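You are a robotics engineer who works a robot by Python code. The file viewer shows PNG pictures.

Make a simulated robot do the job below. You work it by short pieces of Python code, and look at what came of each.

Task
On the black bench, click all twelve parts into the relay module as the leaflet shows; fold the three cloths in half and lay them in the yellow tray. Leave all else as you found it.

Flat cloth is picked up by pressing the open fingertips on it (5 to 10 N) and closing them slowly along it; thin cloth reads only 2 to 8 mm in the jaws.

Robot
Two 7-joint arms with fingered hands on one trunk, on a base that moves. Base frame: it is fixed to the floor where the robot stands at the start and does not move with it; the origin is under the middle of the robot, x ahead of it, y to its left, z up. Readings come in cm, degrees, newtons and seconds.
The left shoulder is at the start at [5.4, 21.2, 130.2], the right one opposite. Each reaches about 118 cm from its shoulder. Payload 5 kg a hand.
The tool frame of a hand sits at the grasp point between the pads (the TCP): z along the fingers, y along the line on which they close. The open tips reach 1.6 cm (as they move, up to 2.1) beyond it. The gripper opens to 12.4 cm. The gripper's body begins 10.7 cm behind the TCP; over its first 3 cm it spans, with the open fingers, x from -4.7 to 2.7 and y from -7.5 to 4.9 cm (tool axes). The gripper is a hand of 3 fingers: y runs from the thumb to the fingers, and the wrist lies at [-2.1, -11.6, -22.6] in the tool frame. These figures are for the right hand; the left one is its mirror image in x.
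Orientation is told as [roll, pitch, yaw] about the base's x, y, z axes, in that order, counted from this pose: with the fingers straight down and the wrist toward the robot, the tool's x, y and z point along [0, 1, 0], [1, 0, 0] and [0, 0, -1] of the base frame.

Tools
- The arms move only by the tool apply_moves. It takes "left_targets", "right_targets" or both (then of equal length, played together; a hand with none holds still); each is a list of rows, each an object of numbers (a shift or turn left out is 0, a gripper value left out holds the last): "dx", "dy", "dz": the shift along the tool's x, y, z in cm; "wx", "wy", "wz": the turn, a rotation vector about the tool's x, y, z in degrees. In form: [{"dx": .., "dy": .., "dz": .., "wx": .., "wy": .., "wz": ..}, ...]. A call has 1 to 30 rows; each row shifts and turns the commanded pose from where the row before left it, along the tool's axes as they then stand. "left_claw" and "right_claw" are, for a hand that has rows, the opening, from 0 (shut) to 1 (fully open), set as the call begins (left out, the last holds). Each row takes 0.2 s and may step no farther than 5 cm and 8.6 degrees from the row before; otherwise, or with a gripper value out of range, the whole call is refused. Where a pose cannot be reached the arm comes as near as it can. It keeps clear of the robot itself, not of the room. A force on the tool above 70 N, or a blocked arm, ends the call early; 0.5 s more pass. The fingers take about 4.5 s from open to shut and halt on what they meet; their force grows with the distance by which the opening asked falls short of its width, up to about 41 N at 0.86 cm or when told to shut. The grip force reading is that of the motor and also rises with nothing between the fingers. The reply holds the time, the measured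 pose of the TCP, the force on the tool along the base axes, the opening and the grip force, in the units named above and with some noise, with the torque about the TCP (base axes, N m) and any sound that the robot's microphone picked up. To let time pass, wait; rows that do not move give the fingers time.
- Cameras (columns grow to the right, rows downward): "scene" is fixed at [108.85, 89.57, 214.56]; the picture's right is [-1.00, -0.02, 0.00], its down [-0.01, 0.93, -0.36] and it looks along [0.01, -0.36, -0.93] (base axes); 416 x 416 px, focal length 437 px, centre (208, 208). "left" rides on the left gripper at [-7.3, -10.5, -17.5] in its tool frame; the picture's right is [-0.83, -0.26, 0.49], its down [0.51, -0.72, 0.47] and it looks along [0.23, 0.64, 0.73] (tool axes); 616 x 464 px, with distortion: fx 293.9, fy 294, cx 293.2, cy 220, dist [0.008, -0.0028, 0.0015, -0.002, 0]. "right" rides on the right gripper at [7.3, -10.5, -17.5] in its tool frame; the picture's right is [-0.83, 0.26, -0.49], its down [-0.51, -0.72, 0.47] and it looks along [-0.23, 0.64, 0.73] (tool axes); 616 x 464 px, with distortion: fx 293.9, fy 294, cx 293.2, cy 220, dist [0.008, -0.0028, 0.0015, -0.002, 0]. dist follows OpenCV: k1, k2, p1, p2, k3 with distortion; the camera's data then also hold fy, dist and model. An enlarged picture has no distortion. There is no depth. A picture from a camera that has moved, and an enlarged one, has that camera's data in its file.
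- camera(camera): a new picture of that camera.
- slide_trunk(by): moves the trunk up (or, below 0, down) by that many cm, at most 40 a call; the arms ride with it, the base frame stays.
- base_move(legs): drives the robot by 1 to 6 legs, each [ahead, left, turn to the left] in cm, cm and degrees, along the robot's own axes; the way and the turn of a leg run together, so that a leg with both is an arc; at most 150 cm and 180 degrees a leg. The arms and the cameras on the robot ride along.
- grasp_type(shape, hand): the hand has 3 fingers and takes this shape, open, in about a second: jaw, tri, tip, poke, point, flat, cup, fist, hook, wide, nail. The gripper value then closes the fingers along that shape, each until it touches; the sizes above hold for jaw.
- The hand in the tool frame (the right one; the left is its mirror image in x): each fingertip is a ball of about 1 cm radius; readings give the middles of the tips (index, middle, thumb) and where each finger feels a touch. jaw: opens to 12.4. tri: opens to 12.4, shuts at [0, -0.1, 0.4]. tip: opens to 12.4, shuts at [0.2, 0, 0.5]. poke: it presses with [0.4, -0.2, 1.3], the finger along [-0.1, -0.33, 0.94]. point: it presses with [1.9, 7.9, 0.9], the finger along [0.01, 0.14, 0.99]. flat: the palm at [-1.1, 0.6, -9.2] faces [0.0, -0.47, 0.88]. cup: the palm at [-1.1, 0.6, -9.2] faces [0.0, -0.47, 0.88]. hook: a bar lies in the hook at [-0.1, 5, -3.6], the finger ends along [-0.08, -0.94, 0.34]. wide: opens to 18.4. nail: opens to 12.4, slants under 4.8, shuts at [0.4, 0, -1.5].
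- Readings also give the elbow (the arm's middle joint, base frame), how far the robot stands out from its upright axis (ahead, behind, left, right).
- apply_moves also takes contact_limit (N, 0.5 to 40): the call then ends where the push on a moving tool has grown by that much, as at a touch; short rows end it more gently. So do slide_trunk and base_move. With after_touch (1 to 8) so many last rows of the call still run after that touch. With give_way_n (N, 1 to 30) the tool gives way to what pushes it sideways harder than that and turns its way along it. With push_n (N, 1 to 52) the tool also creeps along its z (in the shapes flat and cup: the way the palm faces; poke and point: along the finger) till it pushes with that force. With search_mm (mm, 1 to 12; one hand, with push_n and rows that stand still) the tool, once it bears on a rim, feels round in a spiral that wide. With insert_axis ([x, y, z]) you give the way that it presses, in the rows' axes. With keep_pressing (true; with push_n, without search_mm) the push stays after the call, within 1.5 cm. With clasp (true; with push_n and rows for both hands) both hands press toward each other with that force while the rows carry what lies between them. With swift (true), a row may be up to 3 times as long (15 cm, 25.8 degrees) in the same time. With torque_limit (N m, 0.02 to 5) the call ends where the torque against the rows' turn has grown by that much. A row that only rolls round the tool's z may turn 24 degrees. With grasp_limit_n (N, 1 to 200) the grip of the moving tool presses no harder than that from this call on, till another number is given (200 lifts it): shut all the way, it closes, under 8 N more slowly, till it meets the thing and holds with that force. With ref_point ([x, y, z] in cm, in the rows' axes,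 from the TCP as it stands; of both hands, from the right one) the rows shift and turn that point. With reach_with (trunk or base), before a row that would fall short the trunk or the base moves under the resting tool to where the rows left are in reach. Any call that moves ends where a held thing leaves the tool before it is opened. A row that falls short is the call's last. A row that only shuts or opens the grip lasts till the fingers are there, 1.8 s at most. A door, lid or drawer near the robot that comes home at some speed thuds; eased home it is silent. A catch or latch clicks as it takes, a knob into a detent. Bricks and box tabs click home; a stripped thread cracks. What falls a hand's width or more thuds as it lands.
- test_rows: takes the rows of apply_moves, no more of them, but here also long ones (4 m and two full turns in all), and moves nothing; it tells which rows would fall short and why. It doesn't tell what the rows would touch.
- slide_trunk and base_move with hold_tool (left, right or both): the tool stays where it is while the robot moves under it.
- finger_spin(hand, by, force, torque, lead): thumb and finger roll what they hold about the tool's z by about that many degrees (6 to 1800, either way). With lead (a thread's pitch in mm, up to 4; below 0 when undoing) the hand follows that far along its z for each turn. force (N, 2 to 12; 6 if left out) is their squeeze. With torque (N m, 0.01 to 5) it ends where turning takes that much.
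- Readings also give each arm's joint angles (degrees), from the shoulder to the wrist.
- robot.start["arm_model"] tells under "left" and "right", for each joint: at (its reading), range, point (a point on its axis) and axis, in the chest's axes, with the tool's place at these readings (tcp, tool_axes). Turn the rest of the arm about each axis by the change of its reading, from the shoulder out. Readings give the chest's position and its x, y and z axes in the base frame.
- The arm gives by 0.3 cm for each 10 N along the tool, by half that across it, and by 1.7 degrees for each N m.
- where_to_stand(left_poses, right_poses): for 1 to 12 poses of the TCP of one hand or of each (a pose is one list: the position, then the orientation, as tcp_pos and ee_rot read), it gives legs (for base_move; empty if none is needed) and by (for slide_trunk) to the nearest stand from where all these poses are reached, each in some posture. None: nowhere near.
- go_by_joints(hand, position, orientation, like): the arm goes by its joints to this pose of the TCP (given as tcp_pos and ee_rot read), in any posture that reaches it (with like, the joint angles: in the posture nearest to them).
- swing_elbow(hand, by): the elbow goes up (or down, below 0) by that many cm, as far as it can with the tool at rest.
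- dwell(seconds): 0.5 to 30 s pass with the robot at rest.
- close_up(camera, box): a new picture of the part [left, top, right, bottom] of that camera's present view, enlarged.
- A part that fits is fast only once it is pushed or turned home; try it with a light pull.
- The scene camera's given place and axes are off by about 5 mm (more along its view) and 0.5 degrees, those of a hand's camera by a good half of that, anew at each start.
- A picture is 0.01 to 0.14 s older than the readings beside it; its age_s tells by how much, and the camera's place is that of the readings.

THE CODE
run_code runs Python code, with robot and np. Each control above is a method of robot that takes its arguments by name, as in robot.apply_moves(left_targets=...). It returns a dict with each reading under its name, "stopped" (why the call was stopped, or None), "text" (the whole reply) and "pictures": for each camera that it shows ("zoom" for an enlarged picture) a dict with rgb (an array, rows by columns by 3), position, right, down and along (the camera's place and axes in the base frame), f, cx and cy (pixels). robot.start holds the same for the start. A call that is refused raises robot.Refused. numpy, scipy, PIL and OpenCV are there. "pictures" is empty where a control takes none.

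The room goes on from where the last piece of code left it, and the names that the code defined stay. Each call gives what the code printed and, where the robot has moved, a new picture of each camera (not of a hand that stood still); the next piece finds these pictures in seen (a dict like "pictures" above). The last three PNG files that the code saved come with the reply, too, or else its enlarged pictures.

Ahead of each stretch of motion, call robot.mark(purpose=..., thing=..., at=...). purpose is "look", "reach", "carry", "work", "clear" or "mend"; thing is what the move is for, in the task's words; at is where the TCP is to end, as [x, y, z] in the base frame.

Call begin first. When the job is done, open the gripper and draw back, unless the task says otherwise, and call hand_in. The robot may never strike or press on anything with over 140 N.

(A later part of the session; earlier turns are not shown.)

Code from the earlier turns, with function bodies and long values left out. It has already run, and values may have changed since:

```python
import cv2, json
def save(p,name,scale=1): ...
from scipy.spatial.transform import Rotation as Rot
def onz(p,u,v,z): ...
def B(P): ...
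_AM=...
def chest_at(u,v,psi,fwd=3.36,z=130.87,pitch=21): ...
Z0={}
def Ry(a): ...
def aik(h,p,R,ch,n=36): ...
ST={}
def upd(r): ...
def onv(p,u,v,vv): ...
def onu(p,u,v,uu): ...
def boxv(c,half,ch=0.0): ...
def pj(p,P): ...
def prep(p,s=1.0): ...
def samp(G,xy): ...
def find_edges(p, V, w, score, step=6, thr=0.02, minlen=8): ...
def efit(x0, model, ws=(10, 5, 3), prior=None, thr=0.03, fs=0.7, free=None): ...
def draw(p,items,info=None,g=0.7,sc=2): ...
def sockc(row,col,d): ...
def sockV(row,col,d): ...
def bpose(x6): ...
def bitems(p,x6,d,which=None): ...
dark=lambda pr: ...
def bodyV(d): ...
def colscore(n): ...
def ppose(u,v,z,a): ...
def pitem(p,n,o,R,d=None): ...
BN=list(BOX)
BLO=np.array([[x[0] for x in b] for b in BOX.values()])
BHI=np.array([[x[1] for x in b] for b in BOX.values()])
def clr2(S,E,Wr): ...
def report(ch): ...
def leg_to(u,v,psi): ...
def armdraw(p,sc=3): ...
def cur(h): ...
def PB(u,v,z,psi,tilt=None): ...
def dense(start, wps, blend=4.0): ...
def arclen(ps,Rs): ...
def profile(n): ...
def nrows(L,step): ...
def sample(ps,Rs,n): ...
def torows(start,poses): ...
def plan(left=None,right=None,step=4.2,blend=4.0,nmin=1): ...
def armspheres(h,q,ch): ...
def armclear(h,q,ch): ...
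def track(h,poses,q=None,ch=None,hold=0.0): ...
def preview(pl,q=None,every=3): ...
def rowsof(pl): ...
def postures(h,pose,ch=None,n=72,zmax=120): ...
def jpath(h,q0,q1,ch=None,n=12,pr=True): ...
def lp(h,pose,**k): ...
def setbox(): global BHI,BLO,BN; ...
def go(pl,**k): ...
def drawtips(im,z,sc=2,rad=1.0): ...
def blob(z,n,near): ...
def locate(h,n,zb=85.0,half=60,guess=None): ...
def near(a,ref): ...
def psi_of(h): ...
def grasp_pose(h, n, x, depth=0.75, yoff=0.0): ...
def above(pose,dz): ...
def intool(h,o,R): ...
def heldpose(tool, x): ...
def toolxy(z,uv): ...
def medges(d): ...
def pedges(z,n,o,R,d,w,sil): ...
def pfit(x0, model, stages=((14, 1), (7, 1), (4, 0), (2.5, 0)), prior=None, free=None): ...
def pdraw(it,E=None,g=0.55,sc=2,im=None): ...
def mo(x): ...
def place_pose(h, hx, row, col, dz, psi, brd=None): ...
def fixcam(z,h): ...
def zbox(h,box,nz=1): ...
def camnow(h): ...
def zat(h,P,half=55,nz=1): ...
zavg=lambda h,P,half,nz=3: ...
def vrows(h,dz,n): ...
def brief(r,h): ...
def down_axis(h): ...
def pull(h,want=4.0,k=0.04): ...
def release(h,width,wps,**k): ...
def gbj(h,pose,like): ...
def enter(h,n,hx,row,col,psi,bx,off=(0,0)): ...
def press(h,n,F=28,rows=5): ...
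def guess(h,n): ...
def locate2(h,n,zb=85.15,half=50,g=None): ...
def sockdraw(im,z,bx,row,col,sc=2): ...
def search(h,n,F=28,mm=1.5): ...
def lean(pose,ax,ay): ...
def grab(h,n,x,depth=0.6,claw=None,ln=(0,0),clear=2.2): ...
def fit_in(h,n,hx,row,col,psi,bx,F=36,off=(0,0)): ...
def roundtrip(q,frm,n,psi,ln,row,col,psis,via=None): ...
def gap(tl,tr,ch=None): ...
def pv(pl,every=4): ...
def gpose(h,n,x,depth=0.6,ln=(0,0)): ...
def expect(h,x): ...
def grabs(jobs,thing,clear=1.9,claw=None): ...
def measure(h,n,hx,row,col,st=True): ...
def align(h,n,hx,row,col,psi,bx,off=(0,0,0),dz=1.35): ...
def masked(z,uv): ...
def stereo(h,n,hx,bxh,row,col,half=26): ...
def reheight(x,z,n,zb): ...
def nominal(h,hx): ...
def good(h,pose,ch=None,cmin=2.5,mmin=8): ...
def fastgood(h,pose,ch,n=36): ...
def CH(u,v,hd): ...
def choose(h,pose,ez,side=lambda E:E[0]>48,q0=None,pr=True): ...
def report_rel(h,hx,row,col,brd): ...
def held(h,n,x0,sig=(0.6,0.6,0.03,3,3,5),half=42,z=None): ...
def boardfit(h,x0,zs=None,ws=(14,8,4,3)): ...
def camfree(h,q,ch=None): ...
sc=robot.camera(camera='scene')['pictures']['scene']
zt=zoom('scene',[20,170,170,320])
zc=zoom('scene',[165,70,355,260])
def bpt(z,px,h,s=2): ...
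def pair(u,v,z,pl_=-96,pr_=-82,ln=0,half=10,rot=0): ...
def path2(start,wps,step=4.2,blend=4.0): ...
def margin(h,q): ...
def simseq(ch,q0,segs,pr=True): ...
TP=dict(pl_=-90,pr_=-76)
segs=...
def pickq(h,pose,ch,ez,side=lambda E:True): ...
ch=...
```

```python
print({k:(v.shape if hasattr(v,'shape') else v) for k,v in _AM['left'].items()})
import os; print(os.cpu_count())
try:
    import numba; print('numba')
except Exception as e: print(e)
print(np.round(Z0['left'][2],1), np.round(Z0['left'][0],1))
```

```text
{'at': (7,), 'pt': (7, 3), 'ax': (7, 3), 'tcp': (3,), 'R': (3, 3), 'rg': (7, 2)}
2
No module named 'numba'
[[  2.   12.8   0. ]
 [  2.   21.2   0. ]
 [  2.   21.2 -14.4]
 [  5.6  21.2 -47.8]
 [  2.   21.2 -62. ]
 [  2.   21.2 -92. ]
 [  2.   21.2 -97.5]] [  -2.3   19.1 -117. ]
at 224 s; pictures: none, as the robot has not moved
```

```python
def fkb(h,Q,ch):
    m=_AM[h]; N=len(Q); R=np.tile(np.eye(3),(N,1,1)); t=np.zeros((N,3)); pts=[];axs=[]; dq=np.radians(Q-m['at'])
    for i in range(7):
        pts.append(R@m['pt'][i]+t); axs.append(R@m['ax'][i]); a=m['ax'][i]
        K=np.array([[0,-a[2],a[1]],[a[2],0,-a[0]],[-a[1],a[0],0]]); Ri=np.eye(3)+np.sin(dq[:,i])[:,None,None]*K+(1-np.cos(dq[:,i]))[:,None,None]*(K@K)
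        ti=m['pt'][i]-Ri@m['pt'][i]; t=np.einsum('nij,nj->ni',R,ti)+t; R=R@Ri
    cp,cR=ch
    return (R@m['tcp']+t)@cR.T+cp, cR@R@m['R'], np.stack(pts,1)@cR.T+cp, np.stack(axs,1)@cR.T
def sphb(h,Q,ch):
    p,R,pts,axs=fkb(h,Q,ch); S,E,Wr=pts[:,1],pts[:,3],pts[:,5]; f=pts[:,4]-Wr; f/=np.linalg.norm(f,axis=1)[:,None]; sx=-1 if h=='left' else 1
    a3=axs[:,3]; e1=np.cross(a3,[0,0,1.])+1e-9; e1/=np.linalg.norm(e1,axis=1)[:,None]; e2=np.cross(a3,e1)
    sp=[(S+t*(E-S),6.0,'upper') for t in (0.3,0.5,0.7,0.85)]+[(E+a*3.5*a3+3.6*(np.cos(b)*e1+np.sin(b)*e2),3.2,'elbow') for a in(-1,1) for b in np.arange(6)*np.pi/3]
    sp+=[(Wr+f*t,rr,'fore') for t,rr in((6,4.5),(14,7.3),(18,7.5),(22,7.3),(30,5.5),(37,5.5))]+[(Wr+a*2*axs[:,5],4.6,'wrist') for a in(-1,1)]
    sp+=[(p+R@np.array([7.3*sx,-10.5,-17.5]),2.2,'cam'),(p+R@np.array([-0.5*sx,0,-12.]),4.5,'palm')]
    return np.stack([s[0] for s in sp],1),np.array([s[1] for s in sp]),[s[2] for s in sp],E
iL=BN.index('lampH')
def clearb(h,Q,ch):
    P,rad,nm,E=sphb(h,Q,ch); N,K,_=P.shape; Pb=B(P.reshape(-1,3))
    d=np.linalg.norm(np.maximum(0,np.maximum(BLO-Pb[:,None],Pb[:,None]-BHI)),axis=-1)
    d[:,iL]=np.hypot(np.maximum(0,np.hypot(Pb[:,0]-82.6,Pb[:,1]-84.5)-6.5),np.maximum(0,120.3-Pb[:,2]))
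    d=d.reshape(N,K,-1)-rad[None,:,None]; f=d.reshape(N,-1); j=f.argmin(1)
    return f.min(1),[(nm[a//len(BN)],BN[a%len(BN)]) for a in j],B(E)
def best(h,pose,ch,side=None,n=48):
    r=aik(h,pose[0],pose[1],ch,n)
    if r is None: return -20,None
    Q,m,S,E,Wr=r; Eb=B(E); ok=(m>-5)&(Q[:,0]<100)&(Eb[:,2]<128)&(Q[:,3]>22)
    if side is not None: ok&=side(Eb)
    if not ok.any(): return -15,None
    Q=Q[ok];m=m[ok]; c,nm,Eb=clearb(h,Q,ch); s=np.minimum(c,m/2); i=s.argmax(); return s[i],(np.round(Q[i]).astype(int),np.round(Eb[i]).astype(int),round(c[i],1),nm[i],round(m[i]))
def CHT(u,v,hd,dn=0): t=dn/7.08; return chest_at(u,v,hd,fwd=-1.3+4.7*t,z=137.95-dn,pitch=7.3+13.7*t)
import time,itertools
t0=time.time(); res=[]
for (u,v),hd,dn in itertools.product([(14,80),(20,80),(26,80),(14,86),(20,86),(26,86),(26,92)],(-70,-60,-50,-40),(0,7)):
    ch=CHT(u,v,hd,dn)
    for var,keys in (('F',[(24,101),(34,88)]),('K',[(36,101),(24,88)])):
      for ln in (0,-15):
        sL=min(best('left',pair(89.5,vv,zz,-85,-75,ln)['left'],ch,lambda E:E[:,0]>55)[0] for vv,zz in keys)
        sR=min(best('right',pair(89.5,vv,zz,-85,-75,ln)['right'],ch)[0] for vv,zz in keys)
        res.append((round(min(sL,sR),1),round(sL,1),round(sR,1),u,v,hd,dn,var,ln))
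res.sort(reverse=True); print(time.time()-t0)
for r_ in res[:40]: print(*r_)
```

```text
1.6678483486175537
6.5 6.5 6.5 26 92 -60 0 K 0
6.5 6.5 6.5 26 86 -60 0 K 0
6.5 6.5 6.5 26 86 -70 0 K 0
6.5 6.5 6.5 26 80 -70 0 K 0
6.5 6.5 6.5 20 86 -60 0 K 0
6.5 6.5 6.5 20 80 -60 0 K 0
6.5 6.5 6.5 14 86 -60 7 K 0
6.4 6.4 6.5 26 92 -60 7 K 0
6.4 6.4 6.5 26 92 -70 7 K 0
6.2 6.3 6.2 20 86 -60 7 K 0
6.1 6.1 6.1 26 92 -50 0 K -15
6.1 6.1 6.1 26 92 -60 0 K -15
6.1 6.1 6.1 26 92 -70 7 K -15
6.1 6.1 6.1 26 92 -70 0 K -15
6.1 6.1 6.1 26 86 -40 0 K -15
6.1 6.1 6.1 26 86 -50 0 K -15
6.1 6.1 6.1 26 86 -60 0 K -15
6.1 6.1 6.1 26 86 -70 0 K -15
6.1 6.1 6.1 26 80 -50 0 K -15
6.1 6.1 6.1 26 80 -60 0 K -15
6.1 6.1 6.1 26 80 -70 0 K -15
6.1 6.1 6.1 20 86 -50 0 K -15
6.1 6.1 6.1 20 86 -60 0 K -15
6.1 6.1 6.1 20 80 -40 0 K -15
6.1 6.1 6.1 20 80 -50 0 K -15
6.1 6.1 6.1 20 80 -60 0 K -15
6.1 6.1 6.1 14 86 -60 7 K -15
6.0 6.5 6.0 26 86 -50 0 K 0
5.8 5.8 6.2 26 86 -70 7 K 0
5.7 6.1 5.7 14 86 -50 7 K -15
5.6 6.1 5.6 20 86 -60 7 K -15
5.5 6.5 5.5 26 92 -70 0 K 0
5.5 5.5 6.1 26 86 -70 7 K -15
5.4 6.5 5.4 26 80 -60 0 K 0
5.3 6.5 5.3 20 80 -50 0 K 0
5.1 6.5 5.1 14 80 -60 7 K 0
5.0 6.1 5.0 14 80 -60 7 K -15
4.9 6.1 4.9 26 80 -40 0 K -15
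4.7 6.4 4.7 26 92 -50 7 K 0
4.7 4.7 6.1 26 92 -60 7 K -15
at 224 s; pictures: none, as the robot has not moved
```

```python
def trackb(h,poses,Q,ch,it=5):
    Q=np.array(Q,float); lo,hi=_AM[h]['rg'].T; out=[]
    for p,R in poses:
        for k in range(it):
            pc,Rc,pts,axs=fkb(h,Q,ch); e=np.c_[p-pc,30*Rot.from_matrix(R@np.swapaxes(Rc,1,2)).as_rotvec()]
            J=np.concatenate([np.swapaxes(np.cross(axs,pc[:,None]-pts),1,2),30*np.swapaxes(axs,1,2)],1)
            dq=np.degrees(np.einsum('nji,nj->ni',J,np.linalg.solve(J@np.swapaxes(J,1,2)+np.eye(6),e[...,None])[...,0]))*0.8
            Q=Q+dq
        out.append(Q.copy())
    return np.array(out)
def scan(h,wps,ch,side=None,n=72,Q0=None,pr=True,step=4.5):
    if Q0 is None:
        Q,m,S,E,Wr=aik(h,wps[0][0],wps[0][1],ch,n); Eb=B(E); ok=(m>3)&(Q[:,0]<100)&(Eb[:,2]<132)
        if side is not None: ok&=side(Eb)
        Q0=Q[ok]
    if len(Q0)==0: return -20,None,None
    d=dense(wps[0],wps[1:],3.0); ps=sample(*d,nrows(arclen(*d)[-1],step)); T=np.concatenate([[Q0],trackb(h,ps,Q0,ch)]); K,N,_=T.shape
    c,nm,E=clearb(h,T.reshape(-1,7),ch); c=c.reshape(K,N); E=E.reshape(K,N,3); lo,hi=_AM[h]['rg'].T; mg=np.minimum(T-lo,hi-T); mg[:,:,3]-=12; m=mg.min(2)
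    s=np.minimum(c.min(0),m.min(0)/2)
    if pr:
        for i in range(N):
            if s[i]>max(-1,s.max()-3):
                k=c[:,i].argmin(); j=m[:,i].argmin(); print('  ',h,np.round(T[0,i]).astype(int),np.round(E[0,i]).astype(int),'->',np.round(E[-1,i]).astype(int),'clear %.1f'%c[k,i],nm[k*N+i],'@%d/%d'%(k,K),'marg %.0f j%d @%d'%(m[j,i],mg[j,i].argmin()+1,j))
    i=s.argmax(); return s[i],T[0,i],T[-1,i]
def clothpaths(pl_=-88,pr_=-76,lc=-8,var='K'):
    TP=dict(pl_=pl_,pr_=pr_)
    end=[pair(90,37,101,ln=lc,**TP),pair(90,36,97,ln=lc/2,**TP),pair(90,24,88,**TP)] if var=='K' else [pair(90,24,101,ln=lc,**TP),pair(90,23,97,ln=lc,**TP),pair(90,34,88,ln=-15,**TP)]
    return {'blue':[pair(59.3,43.3,87,-94,-80),pair(60,42,100,-94,-80,lc)]+end,
     'grey':[pair(41.8,15.5,87,-96,-82),pair(42,19,93,-96,-82,lc/2),pair(48,32,101,-96,-82,lc)]+end,
     'tan':[pair(14.1,15.5,87,-98,-84),pair(16,18,95,-98,-84,lc/2),pair(28,27,102,-98,-84,lc),pair(48,33,102,-96,-82,lc)]+end}
for st in ((24,85,-64),(26,90,-64)):
    ch=CHT(*st); print(st)
    for nm,w in clothpaths().items():
        print(' ',nm)
        for h in ('left','right'): scan(h,[a[h] for a in w],ch,side=(lambda E:E[:,0]>40) if h=='left' else None)
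```

```text
52  49 -67 107  23 -75  77] [-14  38 115] -> [ 32  43 114] clear 3.7 ('wrist', 'shelf') @1/22 marg 1 j4 @6
   right [ 47  47 -60 107  21 -77  73] [-14  40 112] -> [ 32  44 113] clear 3.8 ('wrist', 'shelf') @1/22 marg 1 j4 @6
   right [ 42  45 -53 107  19 -78  69] [-14  41 110] -> [ 32  45 112] clear 3.8 ('wrist', 'shelf') @1/22 marg 1 j4 @6
   right [ 38  43 -47 107  17 -80  65] [-13  43 107] -> [ 32  46 111] clear 3.9 ('wrist', 'shelf') @1/22 marg 1 j4 @6
   right [ 34  40 -42 107  15 -81  61] [-12  45 105] -> [ 32  47 110] clear 3.6 ('elbow', 'relays') @9/22 marg 1 j4 @6
   right [ 31  37 -37 107  13 -82  57] [-11  47 103] -> [ 33  48 109] clear 3.0 ('elbow', 'relays') @8/22 marg 1 j4 @6
   right [ 28  34 -32 107  11 -83  53] [-10  48 101] -> [ 33  49 109] clear 2.5 ('elbow', 'board') @8/22 marg 1 j4 @6
   right [ 26  30 -27 107   9 -84  49] [-8 50 99] -> [ 34  50 108] clear 1.0 ('elbow', 'board') @7/22 marg 1 j4 @6
   right [ 24  27 -23 107   6 -84  45] [-6 52 97] -> [ 34  51 108] clear -0.2 ('elbow', 'board') @7/22 marg 1 j4 @6
   right [ 23  23 -20 107   4 -84  41] [-4 54 96] -> [ 34  52 107] clear 0.5 ('elbow', 'board') @8/22 marg 1 j4 @6
   right [ 21  20 -16 107   2 -85  36] [-2 55 95] -> [ 35  53 107] clear -0.2 ('elbow', 'board') @7/22 marg 1 j4 @6
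   right [ 20  16 -12 107  -1 -85  32] [ 0 57 93] -> [ 36  54 107] clear 0.0 ('fore', 'board') @0/22 marg 1 j4 @6
   right [ 20  12  -9 107  -3 -85  28] [ 3 59 93] -> [ 36  55 107] clear -0.7 ('fore', 'board') @0/22 marg -1 j2 @16
  tan
   left [ 38  -9 -48  82   6 -73  18] [46 66 99] -> [ 77  72 111] clear -0.6 ('elbow', 'counter') @7/27 marg 12 j4 @10
   left [ 40  -7 -51  82   9 -73  21] [48 65 99] -> [ 78  73 111] clear -0.5 ('fore', 'lampU2') @21/27 marg 12 j4 @10
(26, 90, -64)
  blue
   left [ 19  27 -16 110  35 -75  -5] [69 97 96] -> [ 77  72 113] clear -0.8 ('elbow', 'counter') @0/17 marg 15 j4 @4
   left [ 20  31 -20 110  36 -72  -2] [72 97 98] -> [ 77  72 113] clear -0.1 ('fore', 'lampU1') @11/17 marg 15 j4 @4
   left [ 20 -16  19 110   9 -93 -48] [41 81 93] -> [ 69  66 112] clear -0.0 ('elbow', 'counter') @5/17 marg 7 j2 @3
   right [  92   23 -123  118   35  -83  128] [ 13  33 131] -> [ 35  42 127] clear 6.5 ('palm', 'tray') @16/17 marg 7 j4 @4
   right [  88   25 -118  118   33  -86  125] [ 11  33 129] -> [ 34  42 126] clear 6.5 ('palm', 'tray') @16/17 marg 7 j4 @4
   right [  84   26 -114  118   31  -88  121] [  9  34 126] -> [ 34  42 125] clear 6.5 ('palm', 'tray') @16/17 marg 7 j4 @4
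   right [  79   28 -109  118   28  -90  117] [  8  34 123] -> [ 33  43 123] clear 6.5 ('palm', 'tray') @16/17 marg 7 j4 @4
   right [  75   29 -104  118   26  -92  113] [  7  35 120] -> [ 33  43 122] clear 6.5 ('palm', 'tray') @16/17 marg 7 j4 @4
   right [ 70  30 -99 118  23 -94 109] [  5  37 117] -> [ 33  43 121] clear 6.5 ('palm', 'tray') @16/17 marg 7 j4 @4
   right [ 65  30 -94 118  21 -96 105] [  4  38 115] -> [ 33  44 119] clear 6.5 ('palm', 'tray') @16/17 marg 7 j4 @4
   right [ 61  30 -88 118  18 -97 101] [  3  40 112] -> [ 33  44 118] clear 6.5 ('palm', 'tray') @16/17 marg 7 j6 @4
   right [ 56  30 -83 118  15 -99  97] [  3  42 109] -> [ 33  45 117] clear 6.5 ('palm', 'tray') @16/17 marg 5 j6 @4
   right [  51   29  -78  118   12 -100   92] [  2  44 107] -> [ 33  46 116] clear 6.5 ('palm', 'tray') @16/17 marg 4 j6 @4
   right [  47   28  -73  118    9 -100   88] [  2  46 105] -> [ 33  47 114] clear 6.5 ('palm', 'tray') @16/17 marg 3 j6 @4
   right [  42   27  -68  118    6 -101   83] [  2  48 102] -> [ 33  48 113] clear 6.5 ('elbow', 'board') @0/17 marg 3 j6 @4
   right [  38   25  -63  118    2 -101   79] [  2  51 100] -> [ 33  49 112] clear 4.4 ('elbow', 'board') @0/17 marg 3 j6 @4
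   right [  34   23  -59  118   -1 -101   74] [ 2 53 98] -> [ 33  50 111] clear 2.6 ('elbow', 'board') @0/17 marg 3 j6 @4
   right [  30   21  -55  118   -4 -101   70] [ 3 56 96] -> [ 34  51 111] clear 2.1 ('elbow', 'board') @2/17 marg 3 j6 @4
   right [  27   19  -51  118   -7 -101   65] [ 4 59 95] -> [ 34  52 110] clear 2.0 ('elbow', 'board') @4/17 marg 4 j6 @4
   right [  24   16  -47  118  -10 -100   61] [ 4 62 94] -> [ 35  53 109] clear 2.0 ('elbow', 'board') @2/17 marg 5 j6 @4
   right [ 21  13 -43 118 -13 -99  56] [ 6 64 92] -> [ 35  54 109] clear 2.0 ('elbow', 'board') @4/17 marg 6 j6 @4
   right [ 18  10 -40 118 -16 -98  52] [ 7 67 91] -> [ 36  55 108] clear 2.6 ('elbow', 'board') @5/17 marg 7 j2 @11
   right [ 15   7 -37 118 -19 -97  48] [ 8 70 91] -> [ 36  56 108] clear 3.3 ('elbow', 'bench') @4/17 marg 5 j2 @11
   right [ 13   3 -34 118 -22 -95  44] [10 73 90] -> [ 37  57 108] clear 4.7 ('elbow', 'bench') @5/17 marg 3 j2 @11
  grey
   left [ 38 -17  -5  74   1 -72 -22] [ 44  69 100] -> [ 71  68 112] clear -1.0 ('elbow', 'counter') @8/22 marg 6 j2 @0
   left [ 42  -3 -25  74  16 -70  -6] [ 54  70 100] -> [ 75  71 112] clear -1.0 ('elbow', 'counter') @6/22 marg 20 j2 @0
   left [ 43  -1 -29  74  18 -69  -3] [ 57  70 101] -> [ 76  72 112] clear -0.3 ('elbow', 'counter') @6/22 marg 20 j4 @7
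   left [ 45   2 -33  74  21 -68   0] [ 59  70 101] -> [ 77  72 113] clear 0.8 ('fore', 'lampU1') @16/22 marg 20 j4 @7
   left [ 46   4 -37  74  24 -67   3] [ 61  70 102] -> [ 77  73 113] clear -0.4 ('fore', 'lampU1') @16/22 marg 20 j4 @7
   right [  89   50 -115  101   34  -58   97] [ -9  35 132] -> [ 34  42 125] clear 3.7 ('wrist', 'shelf') @1/22 marg 4 j4 @6
   right [  84   51 -107  101   34  -60   93] [-10  36 129] -> [ 33  43 123] clear 3.7 ('wrist', 'shelf') @1/22 marg 4 j4 @6
   right [  78   52 -100  101   32  -62   89] [-11  37 127] -> [ 33  43 122] clear 3.7 ('wrist', 'shelf') @1/22 marg 4 j4 @6
   right [ 72  52 -91 101  31 -64  85] [-12  38 124] -> [ 33  44 120] clear 3.7 ('wrist', 'shelf') @1/22 marg 4 j4 @6
   right [ 66  52 -83 101  30 -66  81] [-13  40 121] -> [ 33  44 118] clear 3.7 ('wrist', 'shelf') @1/22 marg 4 j4 @6
   right [ 60  52 -75 101  28 -68  78] [-13  41 119] -> [ 33  45 117] clear 3.7 ('wrist', 'shelf') @1/22 marg 4 j4 @6
   right [ 55  50 -68 101  27 -70  74] [-13  42 116] -> [ 33  46 116] clear 3.8 ('wrist', 'shelf') @1/22 marg 4 j4 @6
   right [ 49  49 -60 101  25 -72  70] [-13  44 114] -> [ 33  47 114] clear 3.8 ('wrist', 'shelf') @1/22 marg 4 j4 @6
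   right [ 45  47 -54 101  23 -73  66] [-12  45 111] -> [ 33  48 113] clear 3.9 ('wrist', 'shelf') @1/22 marg 4 j4 @6
   right [ 41  44 -47 101  21 -75  62] [-11  47 109] -> [ 33  49 112] clear 4.0 ('wrist', 'shelf') @1/22 marg 4 j4 @6
   right [ 37  42 -42 101  19 -76  58] [-11  48 107] -> [ 33  50 111] clear 4.1 ('wrist', 'shelf') @1/22 marg 4 j4 @6
   right [ 34  39 -36 101  17 -78  54] [ -9  50 104] -> [ 34  51 111] clear 4.1 ('wrist', 'shelf') @1/22 marg 4 j4 @6
   right [ 31  36 -31 101  15 -79  51] [ -8  51 102] -> [ 34  51 110] clear 4.1 ('elbow', 'board') @8/22 marg 4 j4 @6
   right [ 29  32 -27 101  12 -80  47] [ -6  53 101] -> [ 35  52 110] clear 2.5 ('elbow', 'board') @8/22 marg 4 j4 @6
   right [ 27  29 -22 101  10 -80  43] [-5 55 99] -> [ 35  53 109] clear 1.8 ('elbow', 'board') @8/22 marg 4 j4 @6
   right [ 26  26 -18 101   8 -81  39] [-3 56 97] -> [ 35  54 109] clear 2.7 ('elbow', 'board') @8/22 marg 4 j4 @6
   right [ 25  22 -15 101   5 -81  35] [-1 58 96] -> [ 36  55 108] clear 1.8 ('elbow', 'board') @8/22 marg 4 j4 @6
   right [ 24  18 -11 101   3 -82  30] [ 2 59 95] -> [ 37  56 108] clear 1.3 ('fore', 'board') @0/22 marg 4 j4 @6
   right [ 23  15  -8 101   1 -82  26] [ 4 60 94] -> [ 37  57 108] clear 0.5 ('fore', 'board') @0/22 marg 3 j2 @16
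   right [ 23  11  -4 101  -2 -82  22] [ 6 62 93] -> [ 38  58 108] clear 0.1 ('fore', 'board') @0/22 marg 0 j2 @16
  tan
   left [ 40 -17 -42  71   3 -69  13] [ 42  68 101] -> [ 76  71 112] clear -0.7 ('elbow', 'counter') @10/27 marg 6 j2 @0
   left [ 42 -15 -45  71   5 -69  16] [ 44  67 102] -> [ 76  72 113] clear 0.1 ('elbow', 'counter') @9/27 marg 8 j2 @0
   left [ 44 -13 -49  71   8 -69  19] [ 46  66 102] -> [ 77  73 113] clear -0.3 ('fore', 'lampU1') @21/27 marg 10 j2 @0
at 224 s; pictures: none, as the robot has not moved
```

```python
def cmap(h,wps,ch,n=72,title=''):
    d=dense(wps[0],wps[1:],3.0); ps=[wps[0]]+sample(*d,nrows(arclen(*d)[-1],4.5)); K=len(ps); cp,cR=ch
    def swv(Q):
        p,R,pts,axs=fkb(h,Q,ch); S,E,Wr=pts[:,1],pts[:,3],pts[:,5]; w=Wr-S; w/=np.linalg.norm(w,axis=1)[:,None]
        dn=np.array([0,0,-1.])-w*(-w[:,2:3]); dn/=np.linalg.norm(dn,axis=1)[:,None]; sd=np.cross(w,dn)*(1 if h=='left' else -1)
        return np.degrees(np.arctan2(((E-S)*sd).sum(1),((E-S)*dn).sum(1)))
    A=np.arange(-90,151,3); img=np.zeros((K,len(A),3),np.uint8)
    for k,(p,R) in enumerate(ps):
        r=aik(h,p,R,ch,120)
        if r is None: continue
        Q,m=r[0],r[1]; a=swv(Q); c,nm,E=clearb(h,Q,ch)
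        for j,aa in enumerate(A):
            i=np.abs(a-aa).argmin()
            img[k,j]=(90,90,90) if m[i]<2 else (200,0,0) if c[i]<0 else (230,140,0) if c[i]<2.5 else (220,220,0) if c[i]<4.5 else (0,170,0)
    sx,sy=5,10; img=cv2.resize(img,None,fx=sx,fy=sy,interpolation=cv2.INTER_NEAREST)
    Q,m=aik(h,*ps[0],ch,36)[:2]; Q=Q[(m>2)&(Q[:,0]<110)]
    if len(Q):
        T=np.concatenate([[Q],trackb(h,ps[1:],Q,ch)]); a=swv(T.reshape(-1,7)).reshape(K,-1)
        for i in range(len(Q)): cv2.polylines(img,[np.c_[((a[:,i]+90)/3+.5)*sx,(np.arange(K)+.5)*sy].astype(np.int32)],False,(255,255,255),1,cv2.LINE_AA)
    cv2.line(img,(int(30.5*sx),0),(int(30.5*sx),K*sy),(0,0,255),1); cv2.putText(img,title,(2,12),0,0.45,(255,255,255),1)
    out=np.zeros((300,img.shape[1]+6,3),np.uint8); out[:min(300,len(img)),:img.shape[1]]=img[:300]; return out
rows_=[]
for st in ((24,85,-64),(14,84,-58),(20,78,-62),(18,92,-62)):
    ch=CHT(*st); rows_.append(np.hstack([cmap('left',[a['left'] for a in w],ch,title=nm+str(st)) for nm,w in clothpaths().items()]))
save(np.vstack(rows_),'a.png',1)
```

```text
at 224 s; pictures: a.png
```

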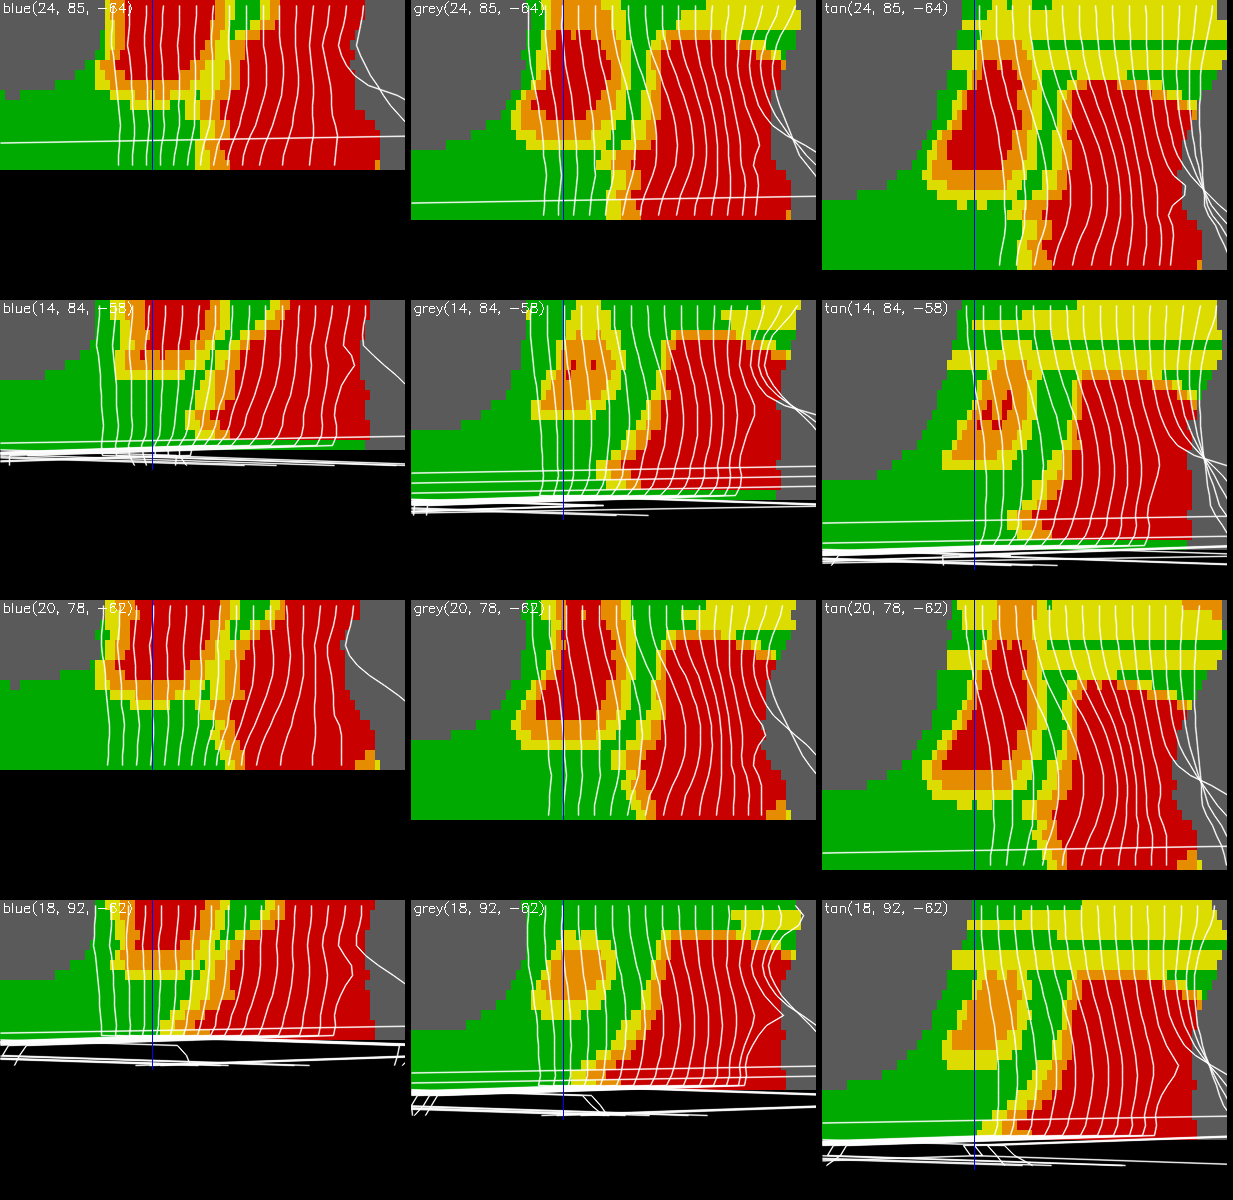

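```python
def hp(h,u,v,z,psi,ax=0,ay=0,half=9.8): return lean(PB(u+(half if h=='left' else -half),v,z,psi),ax,ay)
def lpaths(x,var,h='left'):
    u,v,hd,dn,p0,p1,a1,y1,p2,a2,y2,p3,a3,y3,vm=x
    if var=='K': end=[hp(h,90,35,101,p2,a2,y2),hp(h,90,35,97,p2,a2,y2),hp(h,90,25,88,p3,a3,y3)]
    else: end=[hp(h,90,24,101,p2,a2,y2),hp(h,90,23.5,97,p2,a2,y2),hp(h,90,34,88,p3,a3,y3)]
    return [[hp(h,59.3,43.3,87,p0),hp(h,63,vm+6,100,p1,a1,y1)]+end,
     [hp(h,41.8,15.5,87,p0),hp(h,42,19,93,p0,a1/2),hp(h,48,vm,101,p1,a1,y1)]+end,
     [hp(h,14.1,15.5,87,p0),hp(h,16,18,95,p0,a1/2),hp(h,28,27,102,p0,a1),hp(h,48,vm,101,p1,a1,y1)]+end]
def fastpath(wps,step=7):
    out=[]
    for (p0,Ra),(p1,Rb) in zip(wps[:-1],wps[1:]):
        rv=Rot.from_matrix(Rb@Ra.T).as_rotvec(); n=max(1,int(np.ceil(np.linalg.norm(p1-p0)/step)))
        t=(np.arange(n)+1)/n; RR=Rot.from_rotvec(t[:,None]*rv).as_matrix()@Ra; out+=[(p0+a*(p1-p0),r) for a,r in zip(t,RR)]
    return out
def scanf(h,wps,ch,n=90):
    r=aik(h,wps[0][0],wps[0][1],ch,n)
    if r is None: return -30
    Q,m,S,E,Wr=r; Eb=B(E); ok=(m>3)&(Q[:,0]<90)&(Eb[:,2]<(116 if h=='left' else 130))
    if h=='left': ok&=Q[:,1]>-12
    if not ok.any(): return -25
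    ps=fastpath(wps)
    if any(np.linalg.norm(p+R@np.array([2.1 if h=='left' else -2.1,-11.6,-22.6])-S)>91.3 for p,R in ps[-3:]): return -20
    T=np.concatenate([[Q[ok]],trackb(h,ps,Q[ok],ch,it=3)]); K,N,_=T.shape
    c,nm,E=clearb(h,T.reshape(-1,7),ch); c=c.reshape(K,N); lo,hi=_AM[h]['rg'].T; mg=np.minimum(T-lo,hi-T); mg[:,:,3]=np.minimum(T[:,:,3]-18,140-T[:,:,3]); m=mg.min(2)
    return np.minimum(c.min(0),m.min(0)/1.5).max()
LOx=np.array([14,80,-75,0,-104,-110,-25,-15,-105,-25,-15,-105,-15,-15,28.]); HIx=np.array([27,94,-52,6,-80,-70,10,15,-70,10,15,-72,8,15,36.])
def objl(x,var):
    ch=CHT(*x[:4]); s=[scanf('left',w,ch) for w in lpaths(x,var)]
    zz=(35,101,25,88) if var=='K' else (24,101,34,88)
    s+=[best('right',hp('right',90,zz[0],zz[1],-76,-8),ch,n=36)[0]+1,best('right',hp('right',90,zz[2],zz[3],-76,0),ch,n=36)[0]+1]
    return min(s)+0.1*np.mean(s),s
t0=time.time(); print(objl((LOx+HIx)/2,'F'),time.time()-t0)
def cem(f,lo,hi,mu=None,sd=None,pop=24,T=50,seed=0):
    rng=np.random.default_rng(seed); mu=(lo+hi)/2 if mu is None else np.array(mu,float); sd=(hi-lo)/3.5 if sd is None else sd; t0=time.time(); allr=[]
    while time.time()-t0<T:
        X=np.clip(mu+sd*rng.standard_normal((pop,len(mu))),lo,hi); allr+=[(f(x)[0],tuple(x)) for x in X]; allr.sort(reverse=True)
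        El=np.array([a[1] for a in allr[:7]]); mu=0.7*El.mean(0)+0.3*mu; sd=0.6*sd+0.4*(El.std(0)+(hi-lo)*0.03)
    return np.array(allr[0][1]),len(allr)
xF,n_=cem(lambda x:objl(x,'F'),LOx,HIx,T=45); print(n_,np.round(xF,1),objl(xF,'F'))
```

```text
(np.float64(0.2760392573036399), [np.float64(1.224192623078113), np.float64(0.9634100000257453), np.float64(-0.0018507991241110133), np.float64(4.205671721651604), np.float64(7.503079275756193)]) 0.1924295425415039
456 [  14.    83.9  -52.7    0.  -102.6 -100.    -9.7   -7.7  -72.8  -24.2    0.8  -84.9  -15.    15.    32.4] (np.float64(4.06692520868621), [np.float64(4.721358705362138), np.float64(5.380974754484438), np.float64(3.5594798043197535), np.float64(4.206213972994829), np.float64(7.504242981161667)])
at 224 s; pictures: none, as the robot has not moved
```

```python
xK,n_=cem(lambda x:objl(x,'K'),LOx,HIx,T=50); print(n_,np.round(xK,1),objl(xK,'K'))
```

```text
456 [ 15.4  84.5 -52.1   0.  -95.7 -89.2  -7.2 -15.  -70.5 -23.3  14.9 -87.  -11.   12.   33.3] (np.float64(3.912713413334599), [np.float64(3.7419219105243284), np.float64(4.028796464602922), np.float64(3.322546890636726), np.float64(10.910703090057009), np.float64(7.504357779072663)])
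at 224 s; pictures: none, as the robot has not moved
```

```python
def lpaths(x,var,h='left'):
    u,v,hd,dn,p0,p1,a1,y1,p2,a2,y2,p3,a3,y3,vm=x
    if var=='K': end=[hp(h,90,35,100.5,p2,a2,y2),hp(h,90,35,97,p2,a2,y2),hp(h,90,25,88,p3,a3,y3)]
    else: end=[hp(h,75,vm-3,101,(p1+p2)/2,(a1+a2)/2,(y1+y2)/2),hp(h,90,24,100.5,p2,a2,y2),hp(h,90,23.5,97,p2,a2,y2),hp(h,90,34,88,p3,a3,y3)]
    return [[hp(h,59.3,43.3,87,p0),hp(h,63,vm+6,100,p1,a1,y1)]+end,
     [hp(h,41.8,15.5,87,p0),hp(h,42,22,93,p0,a1/2),hp(h,48,vm,101,p1,a1,y1)]+end,
     [hp(h,14.1,15.5,87,p0),hp(h,15,22,95,p0,a1/2),hp(h,24,29,101,p0,a1),hp(h,48,vm,101,p1,a1,y1)]+end]
LOx=np.array([8,78,-70,0,-104,-108,-22,-12,-100,-22,-12,-100,-18,-12,30.]); HIx=np.array([24,92,-42,8,-82,-75,10,12,-74,5,12,-76,0,12,35.])
def objl2(x,var):
    a,s=objl(x,var); pen=0.002*sum((x[i]+90)**2 for i in (4,5,8,11))/4+0.002*sum(x[i]**2 for i in (7,10,13))/3
    return a-pen,np.round(s,1)
xF,n_=cem(lambda x:objl2(x,'F'),LOx,HIx,mu=np.clip(xF,LOx,HIx),T=110,seed=1); print(n_,np.round(xF,1),objl2(xF,'F'))
ch=CHT(*xF[:4])
for w in lpaths(xF,'F'): print(); scan('left',w,ch,side=lambda E:(E[:,0]>35)&(E[:,2]<116),n=120)
save(np.hstack([cmap('left',w,ch) for w in lpaths(xF,'F')]),'a.png',1)
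```

```text
1248 [ 11.6  78.  -47.2   0.1 -92.7 -90.6   3.9  -1.  -83.8 -22.    2.  -89.3 -18.    0.7  30.6] (np.float64(4.732014114852065), array([6. , 5.6, 4.3, 4.2, 7.5]))

   left [ 29  34 -25 101  51 -70 -19] [ 58  96 101] -> [ 65  77 112] clear 3.6 ('elbow', 'counter') @0/17 marg 22 j4 @12
   left [ 30  36 -27 101  53 -68 -17] [ 59  97 102] -> [ 66  77 112] clear 4.6 ('elbow', 'counter') @0/17 marg 22 j4 @12
   left [ 31  38 -30 101  54 -66 -15] [ 60  97 103] -> [ 66  77 112] clear 5.8 ('elbow', 'counter') @0/17 marg 22 j4 @12
   left [ 33  39 -33 101  55 -64 -14] [ 62  98 104] -> [ 66  78 113] clear 5.9 ('palm', 'tray') @16/17 marg 22 j4 @12
   left [ 34  41 -36 101  56 -62 -12] [ 63  98 106] -> [ 66  78 113] clear 5.2 ('elbow', 'lampH') @9/17 marg 22 j4 @12
   left [ 36  43 -39 101  57 -60 -11] [ 64  98 107] -> [ 67  78 113] clear 4.2 ('elbow', 'lampH') @9/17 marg 22 j4 @12
   left [ 38  45 -43 101  58 -58  -9] [ 65  99 108] -> [ 67  79 113] clear 3.0 ('elbow', 'lampH') @7/17 marg 22 j4 @12

   left [ 35 -13 -14  79  12 -77 -28] [36 66 98] -> [ 62  72 111] clear 3.8 ('elbow', 'counter') @8/21 marg 10 j2 @0
   left [ 36 -12 -16  79  14 -76 -26] [37 66 98] -> [ 62  72 111] clear 3.3 ('elbow', 'counter') @7/21 marg 11 j2 @0
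   left [ 37 -10 -18  79  16 -76 -24] [38 67 98] -> [ 63  73 111] clear 2.9 ('elbow', 'counter') @7/21 marg 13 j2 @0
   left [ 37  -8 -21  79  17 -75 -22] [40 67 98] -> [ 63  73 111] clear 2.6 ('elbow', 'counter') @6/21 marg 15 j6 @6
   left [ 38  -6 -23  79  19 -74 -20] [41 68 98] -> [ 63  74 111] clear 2.5 ('elbow', 'counter') @5/21 marg 16 j6 @6
   left [ 39  -5 -25  79  21 -74 -18] [42 68 98] -> [ 63  74 111] clear 2.6 ('elbow', 'counter') @5/21 marg 17 j6 @6
   left [ 39  -3 -28  79  23 -73 -16] [44 69 99] -> [ 64  74 111] clear 2.8 ('elbow', 'counter') @6/21 marg 18 j6 @6
   left [ 40  -1 -30  79  24 -72 -14] [45 69 99] -> [ 64  75 111] clear 2.5 ('elbow', 'counter') @6/21 marg 20 j6 @6
   left [ 41   0 -32  79  26 -71 -12] [46 69 99] -> [ 64  75 111] clear 2.5 ('elbow', 'counter') @5/21 marg 21 j6 @6
   left [ 42   2 -35  79  28 -70 -10] [ 47  70 100] -> [ 64  76 111] clear 2.7 ('elbow', 'counter') @4/21 marg 22 j4 @16
   left [ 43   3 -37  79  29 -70  -8] [ 49  70 100] -> [ 65  76 112] clear 3.1 ('elbow', 'counter') @4/21 marg 22 j4 @16
   left [ 44   5 -40  79  31 -69  -7] [ 50  70 101] -> [ 65  76 112] clear 3.5 ('elbow', 'counter') @3/21 marg 22 j4 @16
   left [ 46   6 -42  79  32 -68  -5] [ 51  70 102] -> [ 65  77 112] clear 4.2 ('elbow', 'counter') @3/21 marg 22 j4 @16
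   left [ 47   7 -45  79  34 -66  -3] [ 52  71 102] -> [ 66  77 112] clear 5.0 ('elbow', 'counter') @2/21 marg 22 j4 @16
   left [ 48   9 -47  79  35 -65  -1] [ 53  71 103] -> [ 66  78 112] clear 5.4 ('palm', 'shelf') @5/21 marg 22 j4 @16
   left [ 50  10 -50  79  37 -64   1] [ 55  71 104] -> [ 66  78 113] clear 5.4 ('palm', 'shelf') @5/21 marg 22 j4 @16
   left [ 51  11 -52  79  38 -63   2] [ 56  71 105] -> [ 66  78 113] clear 4.6 ('elbow', 'lampH') @13/21 marg 22 j4 @16
   left [ 53  12 -55  79  40 -62   4] [ 57  71 106] -> [ 67  78 113] clear 3.5 ('elbow', 'lampH') @13/21 marg 22 j4 @16

   left [ 33  -9 -51  89   9 -75  10] [35 68 96] -> [ 64  75 111] clear 2.3 ('elbow', 'counter') @10/27 marg 14 j2 @0
   left [ 35  -8 -53  89  10 -75  12] [37 68 97] -> [ 64  76 111] clear 2.2 ('elbow', 'counter') @10/27 marg 15 j2 @0
   left [ 36  -7 -55  89  12 -75  14] [38 68 97] -> [ 65  76 112] clear 2.3 ('elbow', 'counter') @9/27 marg 16 j2 @0
   left [ 38  -6 -57  89  13 -74  16] [39 68 98] -> [ 65  77 112] clear 2.5 ('elbow', 'counter') @8/27 marg 17 j4 @7
   left [ 40  -5 -59  89  15 -74  19] [41 67 98] -> [ 65  77 112] clear 2.9 ('elbow', 'counter') @7/27 marg 17 j4 @7
   left [ 42  -4 -61  89  16 -73  21] [42 67 99] -> [ 66  77 112] clear 3.4 ('elbow', 'counter') @6/27 marg 17 j4 @7
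   left [ 43  -3 -63  89  18 -72  23] [ 44  67 100] -> [ 66  78 112] clear 4.0 ('elbow', 'counter') @5/27 marg 17 j4 @7
   left [ 45  -2 -65  89  19 -72  25] [ 45  66 101] -> [ 66  78 113] clear 4.2 ('palm', 'shelf') @6/27 marg 17 j4 @7
   left [ 47  -1 -67  89  20 -71  27] [ 46  66 102] -> [ 67  78 113] clear 4.1 ('elbow', 'lampH') @19/27 marg 17 j4 @7
   left [ 49   0 -70  89  22 -70  30] [ 47  66 103] -> [ 67  79 113] clear 2.9 ('elbow', 'lampH') @18/27 marg 17 j4 @7
   left [ 51   1 -72  89  23 -69  32] [ 48  65 104] -> [ 67  79 114] clear 1.7 ('elbow', 'lampH') @18/27 marg 17 j4 @7
at 224 s; pictures: a.png
```

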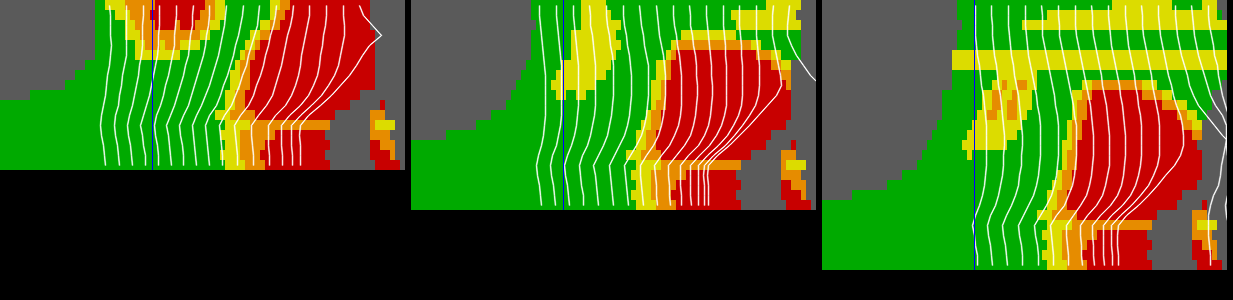

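```python
LOx[1]=83; LOx[3]=0; HIx[3]=0.01; LOx[9]=-25
xF,n_=cem(lambda x:objl2(x,'F'),LOx,HIx,mu=np.clip(xF+np.r_[2,5,-2,[0]*12],LOx,HIx),sd=(HIx-LOx)/7,T=80,seed=2); print(n_,np.round(xF,1),objl2(xF,'F'))
ch=CHT(*xF[:4])
xr=xF.copy(); xr[4:14]=[-82,-80,xF[6],0,-74,xF[9],0,-78,xF[12],0]
print([round(scanf('right',w,ch),1) for w in lpaths(xr,'F','right')])
save(np.vstack([np.hstack([cmap('left',w,ch) for w in lpaths(xF,'F')]),np.hstack([cmap('right',w,ch) for w in lpaths(xr,'F','right')])]),'a.png',1)
```

```text
984 [ 13.2  83.3 -50.5   0.  -92.7 -91.    4.9   0.7 -87.7 -24.1   3.1 -87.3 -18.    1.2  30.7] (np.float64(4.71191504150209), array([4.9, 5.4, 4.2, 4.2, 7.5]))
[np.float64(3.2), np.float64(3.5), np.float64(-1.9)]
at 224 s; pictures: a.png
```

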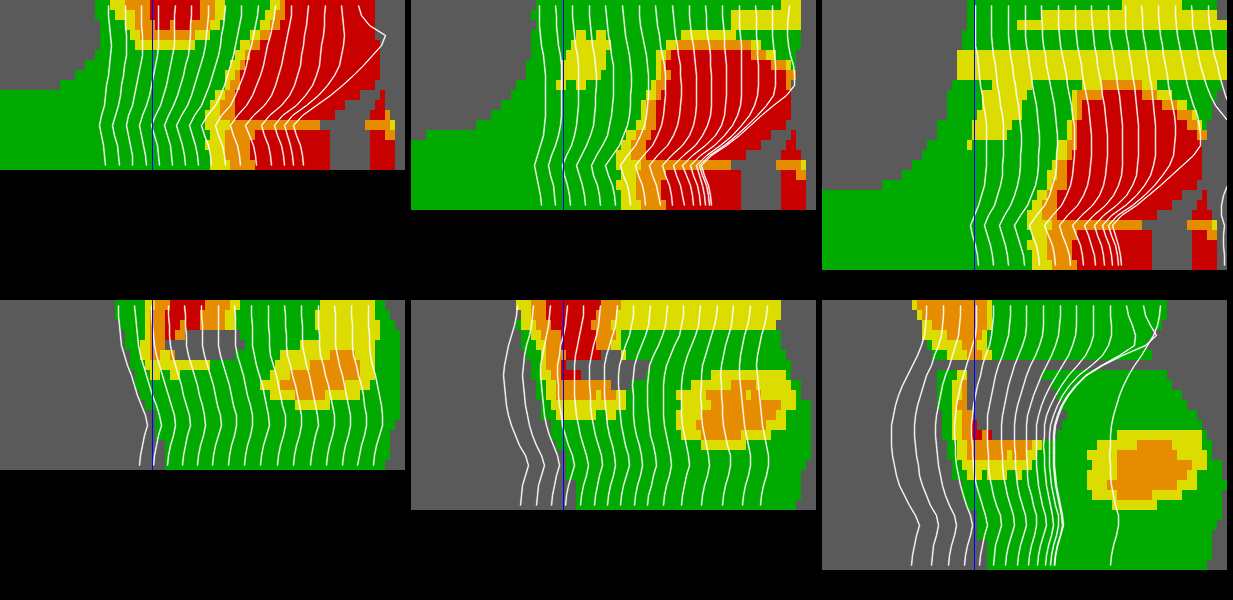

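```python
gA=guess('left','gnA'); print(gA, np.round(B(np.array(ST['right_elbow']))))
pA=lambda z,ln=-4: lean(PB(gA[0],gA[1],z,gA[2]-90+3.5),ln,0)
for st in ((22,83,-72),(24,84,-72),(24,83,-68),(22,84,-78),(20,82,-78),(25,85,-75)):
    ch=CHT(*st); print(st,[best('left',pA(z),ch,lambda E:E[:,0]>55) for z in (87.6,93)])
ch=CHT(13.2,83.3,-50.5)
for p in postures('left',lean(PB(19.5,49.7,91,-85),-4,0),ch=ch,n=72,zmax=126):
    if p[3][0]>2: print('  ',np.round(p[0]).astype(int),np.round(p[1]).astype(int),'m %.0f'%p[2],p[3],camfree('left',p[0],ch)[1:])
```

```text
[95.49  6.38 10.91] [-49.  83. 119.]
(22, 83, -72) [(np.float64(4.834316330927855), (array([  86,   29, -127,   27,  143,  -24,  -24]), array([ 75,  55, 127]), np.float64(4.8), ('palm', 'wall'), 20)), (np.float64(4.828124549042158), (array([ 83,  36, -95,  37,  97, -32,  -5]), array([ 78,  59, 127]), np.float64(4.8), ('palm', 'wall'), 35))]
(24, 84, -72) [(np.float64(4.834531238638348), (array([  87,   28, -126,   30,  136,  -22,  -17]), array([ 77,  56, 128]), np.float64(4.8), ('palm', 'wall'), 21)), (np.float64(4.828275733250393), (array([ 83,  35, -93,  39,  92, -32,   0]), array([ 80,  60, 127]), np.float64(4.8), ('palm', 'wall'), 37))]
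(24, 83, -68) [(np.float64(4.834734166358288), (array([  87,   22, -131,   25,  146,  -24,  -23]), array([ 75,  55, 127]), np.float64(4.8), ('palm', 'wall'), 16)), (np.float64(4.828799006982344), (array([ 85,  30, -99,  36,  99, -31,  -4]), array([ 79,  59, 128]), np.float64(4.8), ('palm', 'wall'), 34))]
(22, 84, -78) [(np.float64(4.833406362207064), (array([  85,   39, -116,   35,  122,  -23,  -12]), array([ 78,  56, 128]), np.float64(4.8), ('palm', 'wall'), 31)), (np.float64(4.828100444878331), (array([ 80,  44, -89,  42,  90, -33,   0]), array([ 80,  60, 127]), np.float64(4.8), ('palm', 'wall'), 40))]
(20, 82, -78) [(np.float64(4.832117233081647), (array([  83,   42, -108,   37,  115,  -24,  -12]), array([ 77,  57, 127]), np.float64(4.8), ('palm', 'wall'), 35)), (np.float64(4.828190522448999), (array([ 80,  47, -90,  44,  92, -32,  -2]), array([ 80,  59, 127]), np.float64(4.8), ('palm', 'wall'), 42))]
(25, 85, -75) [(np.float64(4.832916317995547), (array([  84,   34, -111,   34,  112,  -24,   -5]), array([ 79,  57, 127]), np.float64(4.8), ('palm', 'wall'), 32)), (np.float64(4.829071967706206), (array([ 83,  39, -95,  42,  90, -32,   4]), array([ 82,  60, 128]), np.float64(4.8), ('palm', 'wall'), 40))]
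   [-19 -14 -40 134 -20 -77 -14] [  8 102  95] m 9 (10.5, 'palm', 'board') (2.6, 10.4)
   [-16 -10 -42 134 -19 -79  -9] [ 11 102  94] m 10 (10.5, 'palm', 'board') (2.1, 10.6)
   [-13  -7 -44 134 -19 -80  -5] [ 15 102  93] m 10 (10.5, 'palm', 'board') (1.5, 10.6)
   [-10  -4 -46 134 -18 -82   0] [ 18 102  92] m 10 (10.5, 'palm', 'board') (0.9, 10.7)
   [ -7  -1 -48 134 -17 -83   4] [ 21 101  91] m 10 (10.5, 'palm', 'board') (0.3, 10.8)
   [ -4   2 -51 134 -16 -85   9] [ 25 101  90] m 10 (10.5, 'palm', 'board') (-0.3, 10.8)
   [  0   5 -53 134 -15 -86  13] [ 28 100  90] m 10 (10.5, 'palm', 'board') (-1.0, 10.7)
   [  3   7 -56 134 -13 -87  18] [32 99 90] m 10 (10.5, 'palm', 'board') (-1.6, 10.6)
   [  7  10 -59 134 -12 -88  23] [35 98 90] m 10 (8.8, 'elbow', 'counter') (-2.3, 10.5)
   [ 11  12 -62 134 -10 -89  27] [38 97 90] m 10 (5.4, 'elbow', 'counter') (-3.0, 10.3)
   [ 15  14 -65 134  -9 -90  32] [42 95 91] m 10 (2.1, 'elbow', 'counter') (-3.6, 10.1)
   [ 42  21 -87 134   1 -92  60] [ 57  84 100] m 10 (2.4, 'elbow', 'counter') (-7.3, 7.9)
   [ 47  21 -91 134   3 -91  65] [ 59  82 102] m 10 (4.6, 'elbow', 'counter') (-7.8, 7.3)
   [ 52  20 -95 134   5 -91  70] [ 61  80 104] m 10 (6.9, 'elbow', 'counter') (-8.3, 6.8)
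   [ 56  20 -99 134   6 -91  75] [ 62  78 107] m 10 (9.3, 'elbow', 'counter') (-8.8, 6.2)
   [  61   19 -103  134    8  -90   79] [ 63  76 110] m 10 (9.4, 'elbow', 'lampH') (-9.1, 5.7)
   [  65   18 -107  134    9  -89   84] [ 64  73 112] m 10 (8.4, 'elbow', 'lampH') (-9.5, 5.1)
   [  70   16 -110  134   11  -89   89] [ 64  71 115] m 10 (8.6, 'elbow', 'lampH') (-9.8, 4.5)
   [  74   15 -114  134   12  -88   93] [ 64  69 118] m 10 (8.1, 'elbow', 'lampH') (-10.0, 3.9)
   [  78   13 -117  134   14  -87   98] [ 64  67 121] m 10 (8.5, 'elbow', 'lampH') (-10.2, 3.5)
   [  82   11 -120  134   15  -85  102] [ 63  65 124] m 10 (10.2, 'elbow', 'lampH') (-10.3, 3.1)
   [-25 -20 -38 134 -21 -74 -23] [  2 101  99] m 3 (10.5, 'palm', 'board') (3.5, 10.2)
   [-22 -17 -39 134 -21 -76 -19] [  5 101  97] m 6 (10.5, 'palm', 'board') (3.1, 10.3)
at 224 s; pictures: none, as the robot has not moved
```

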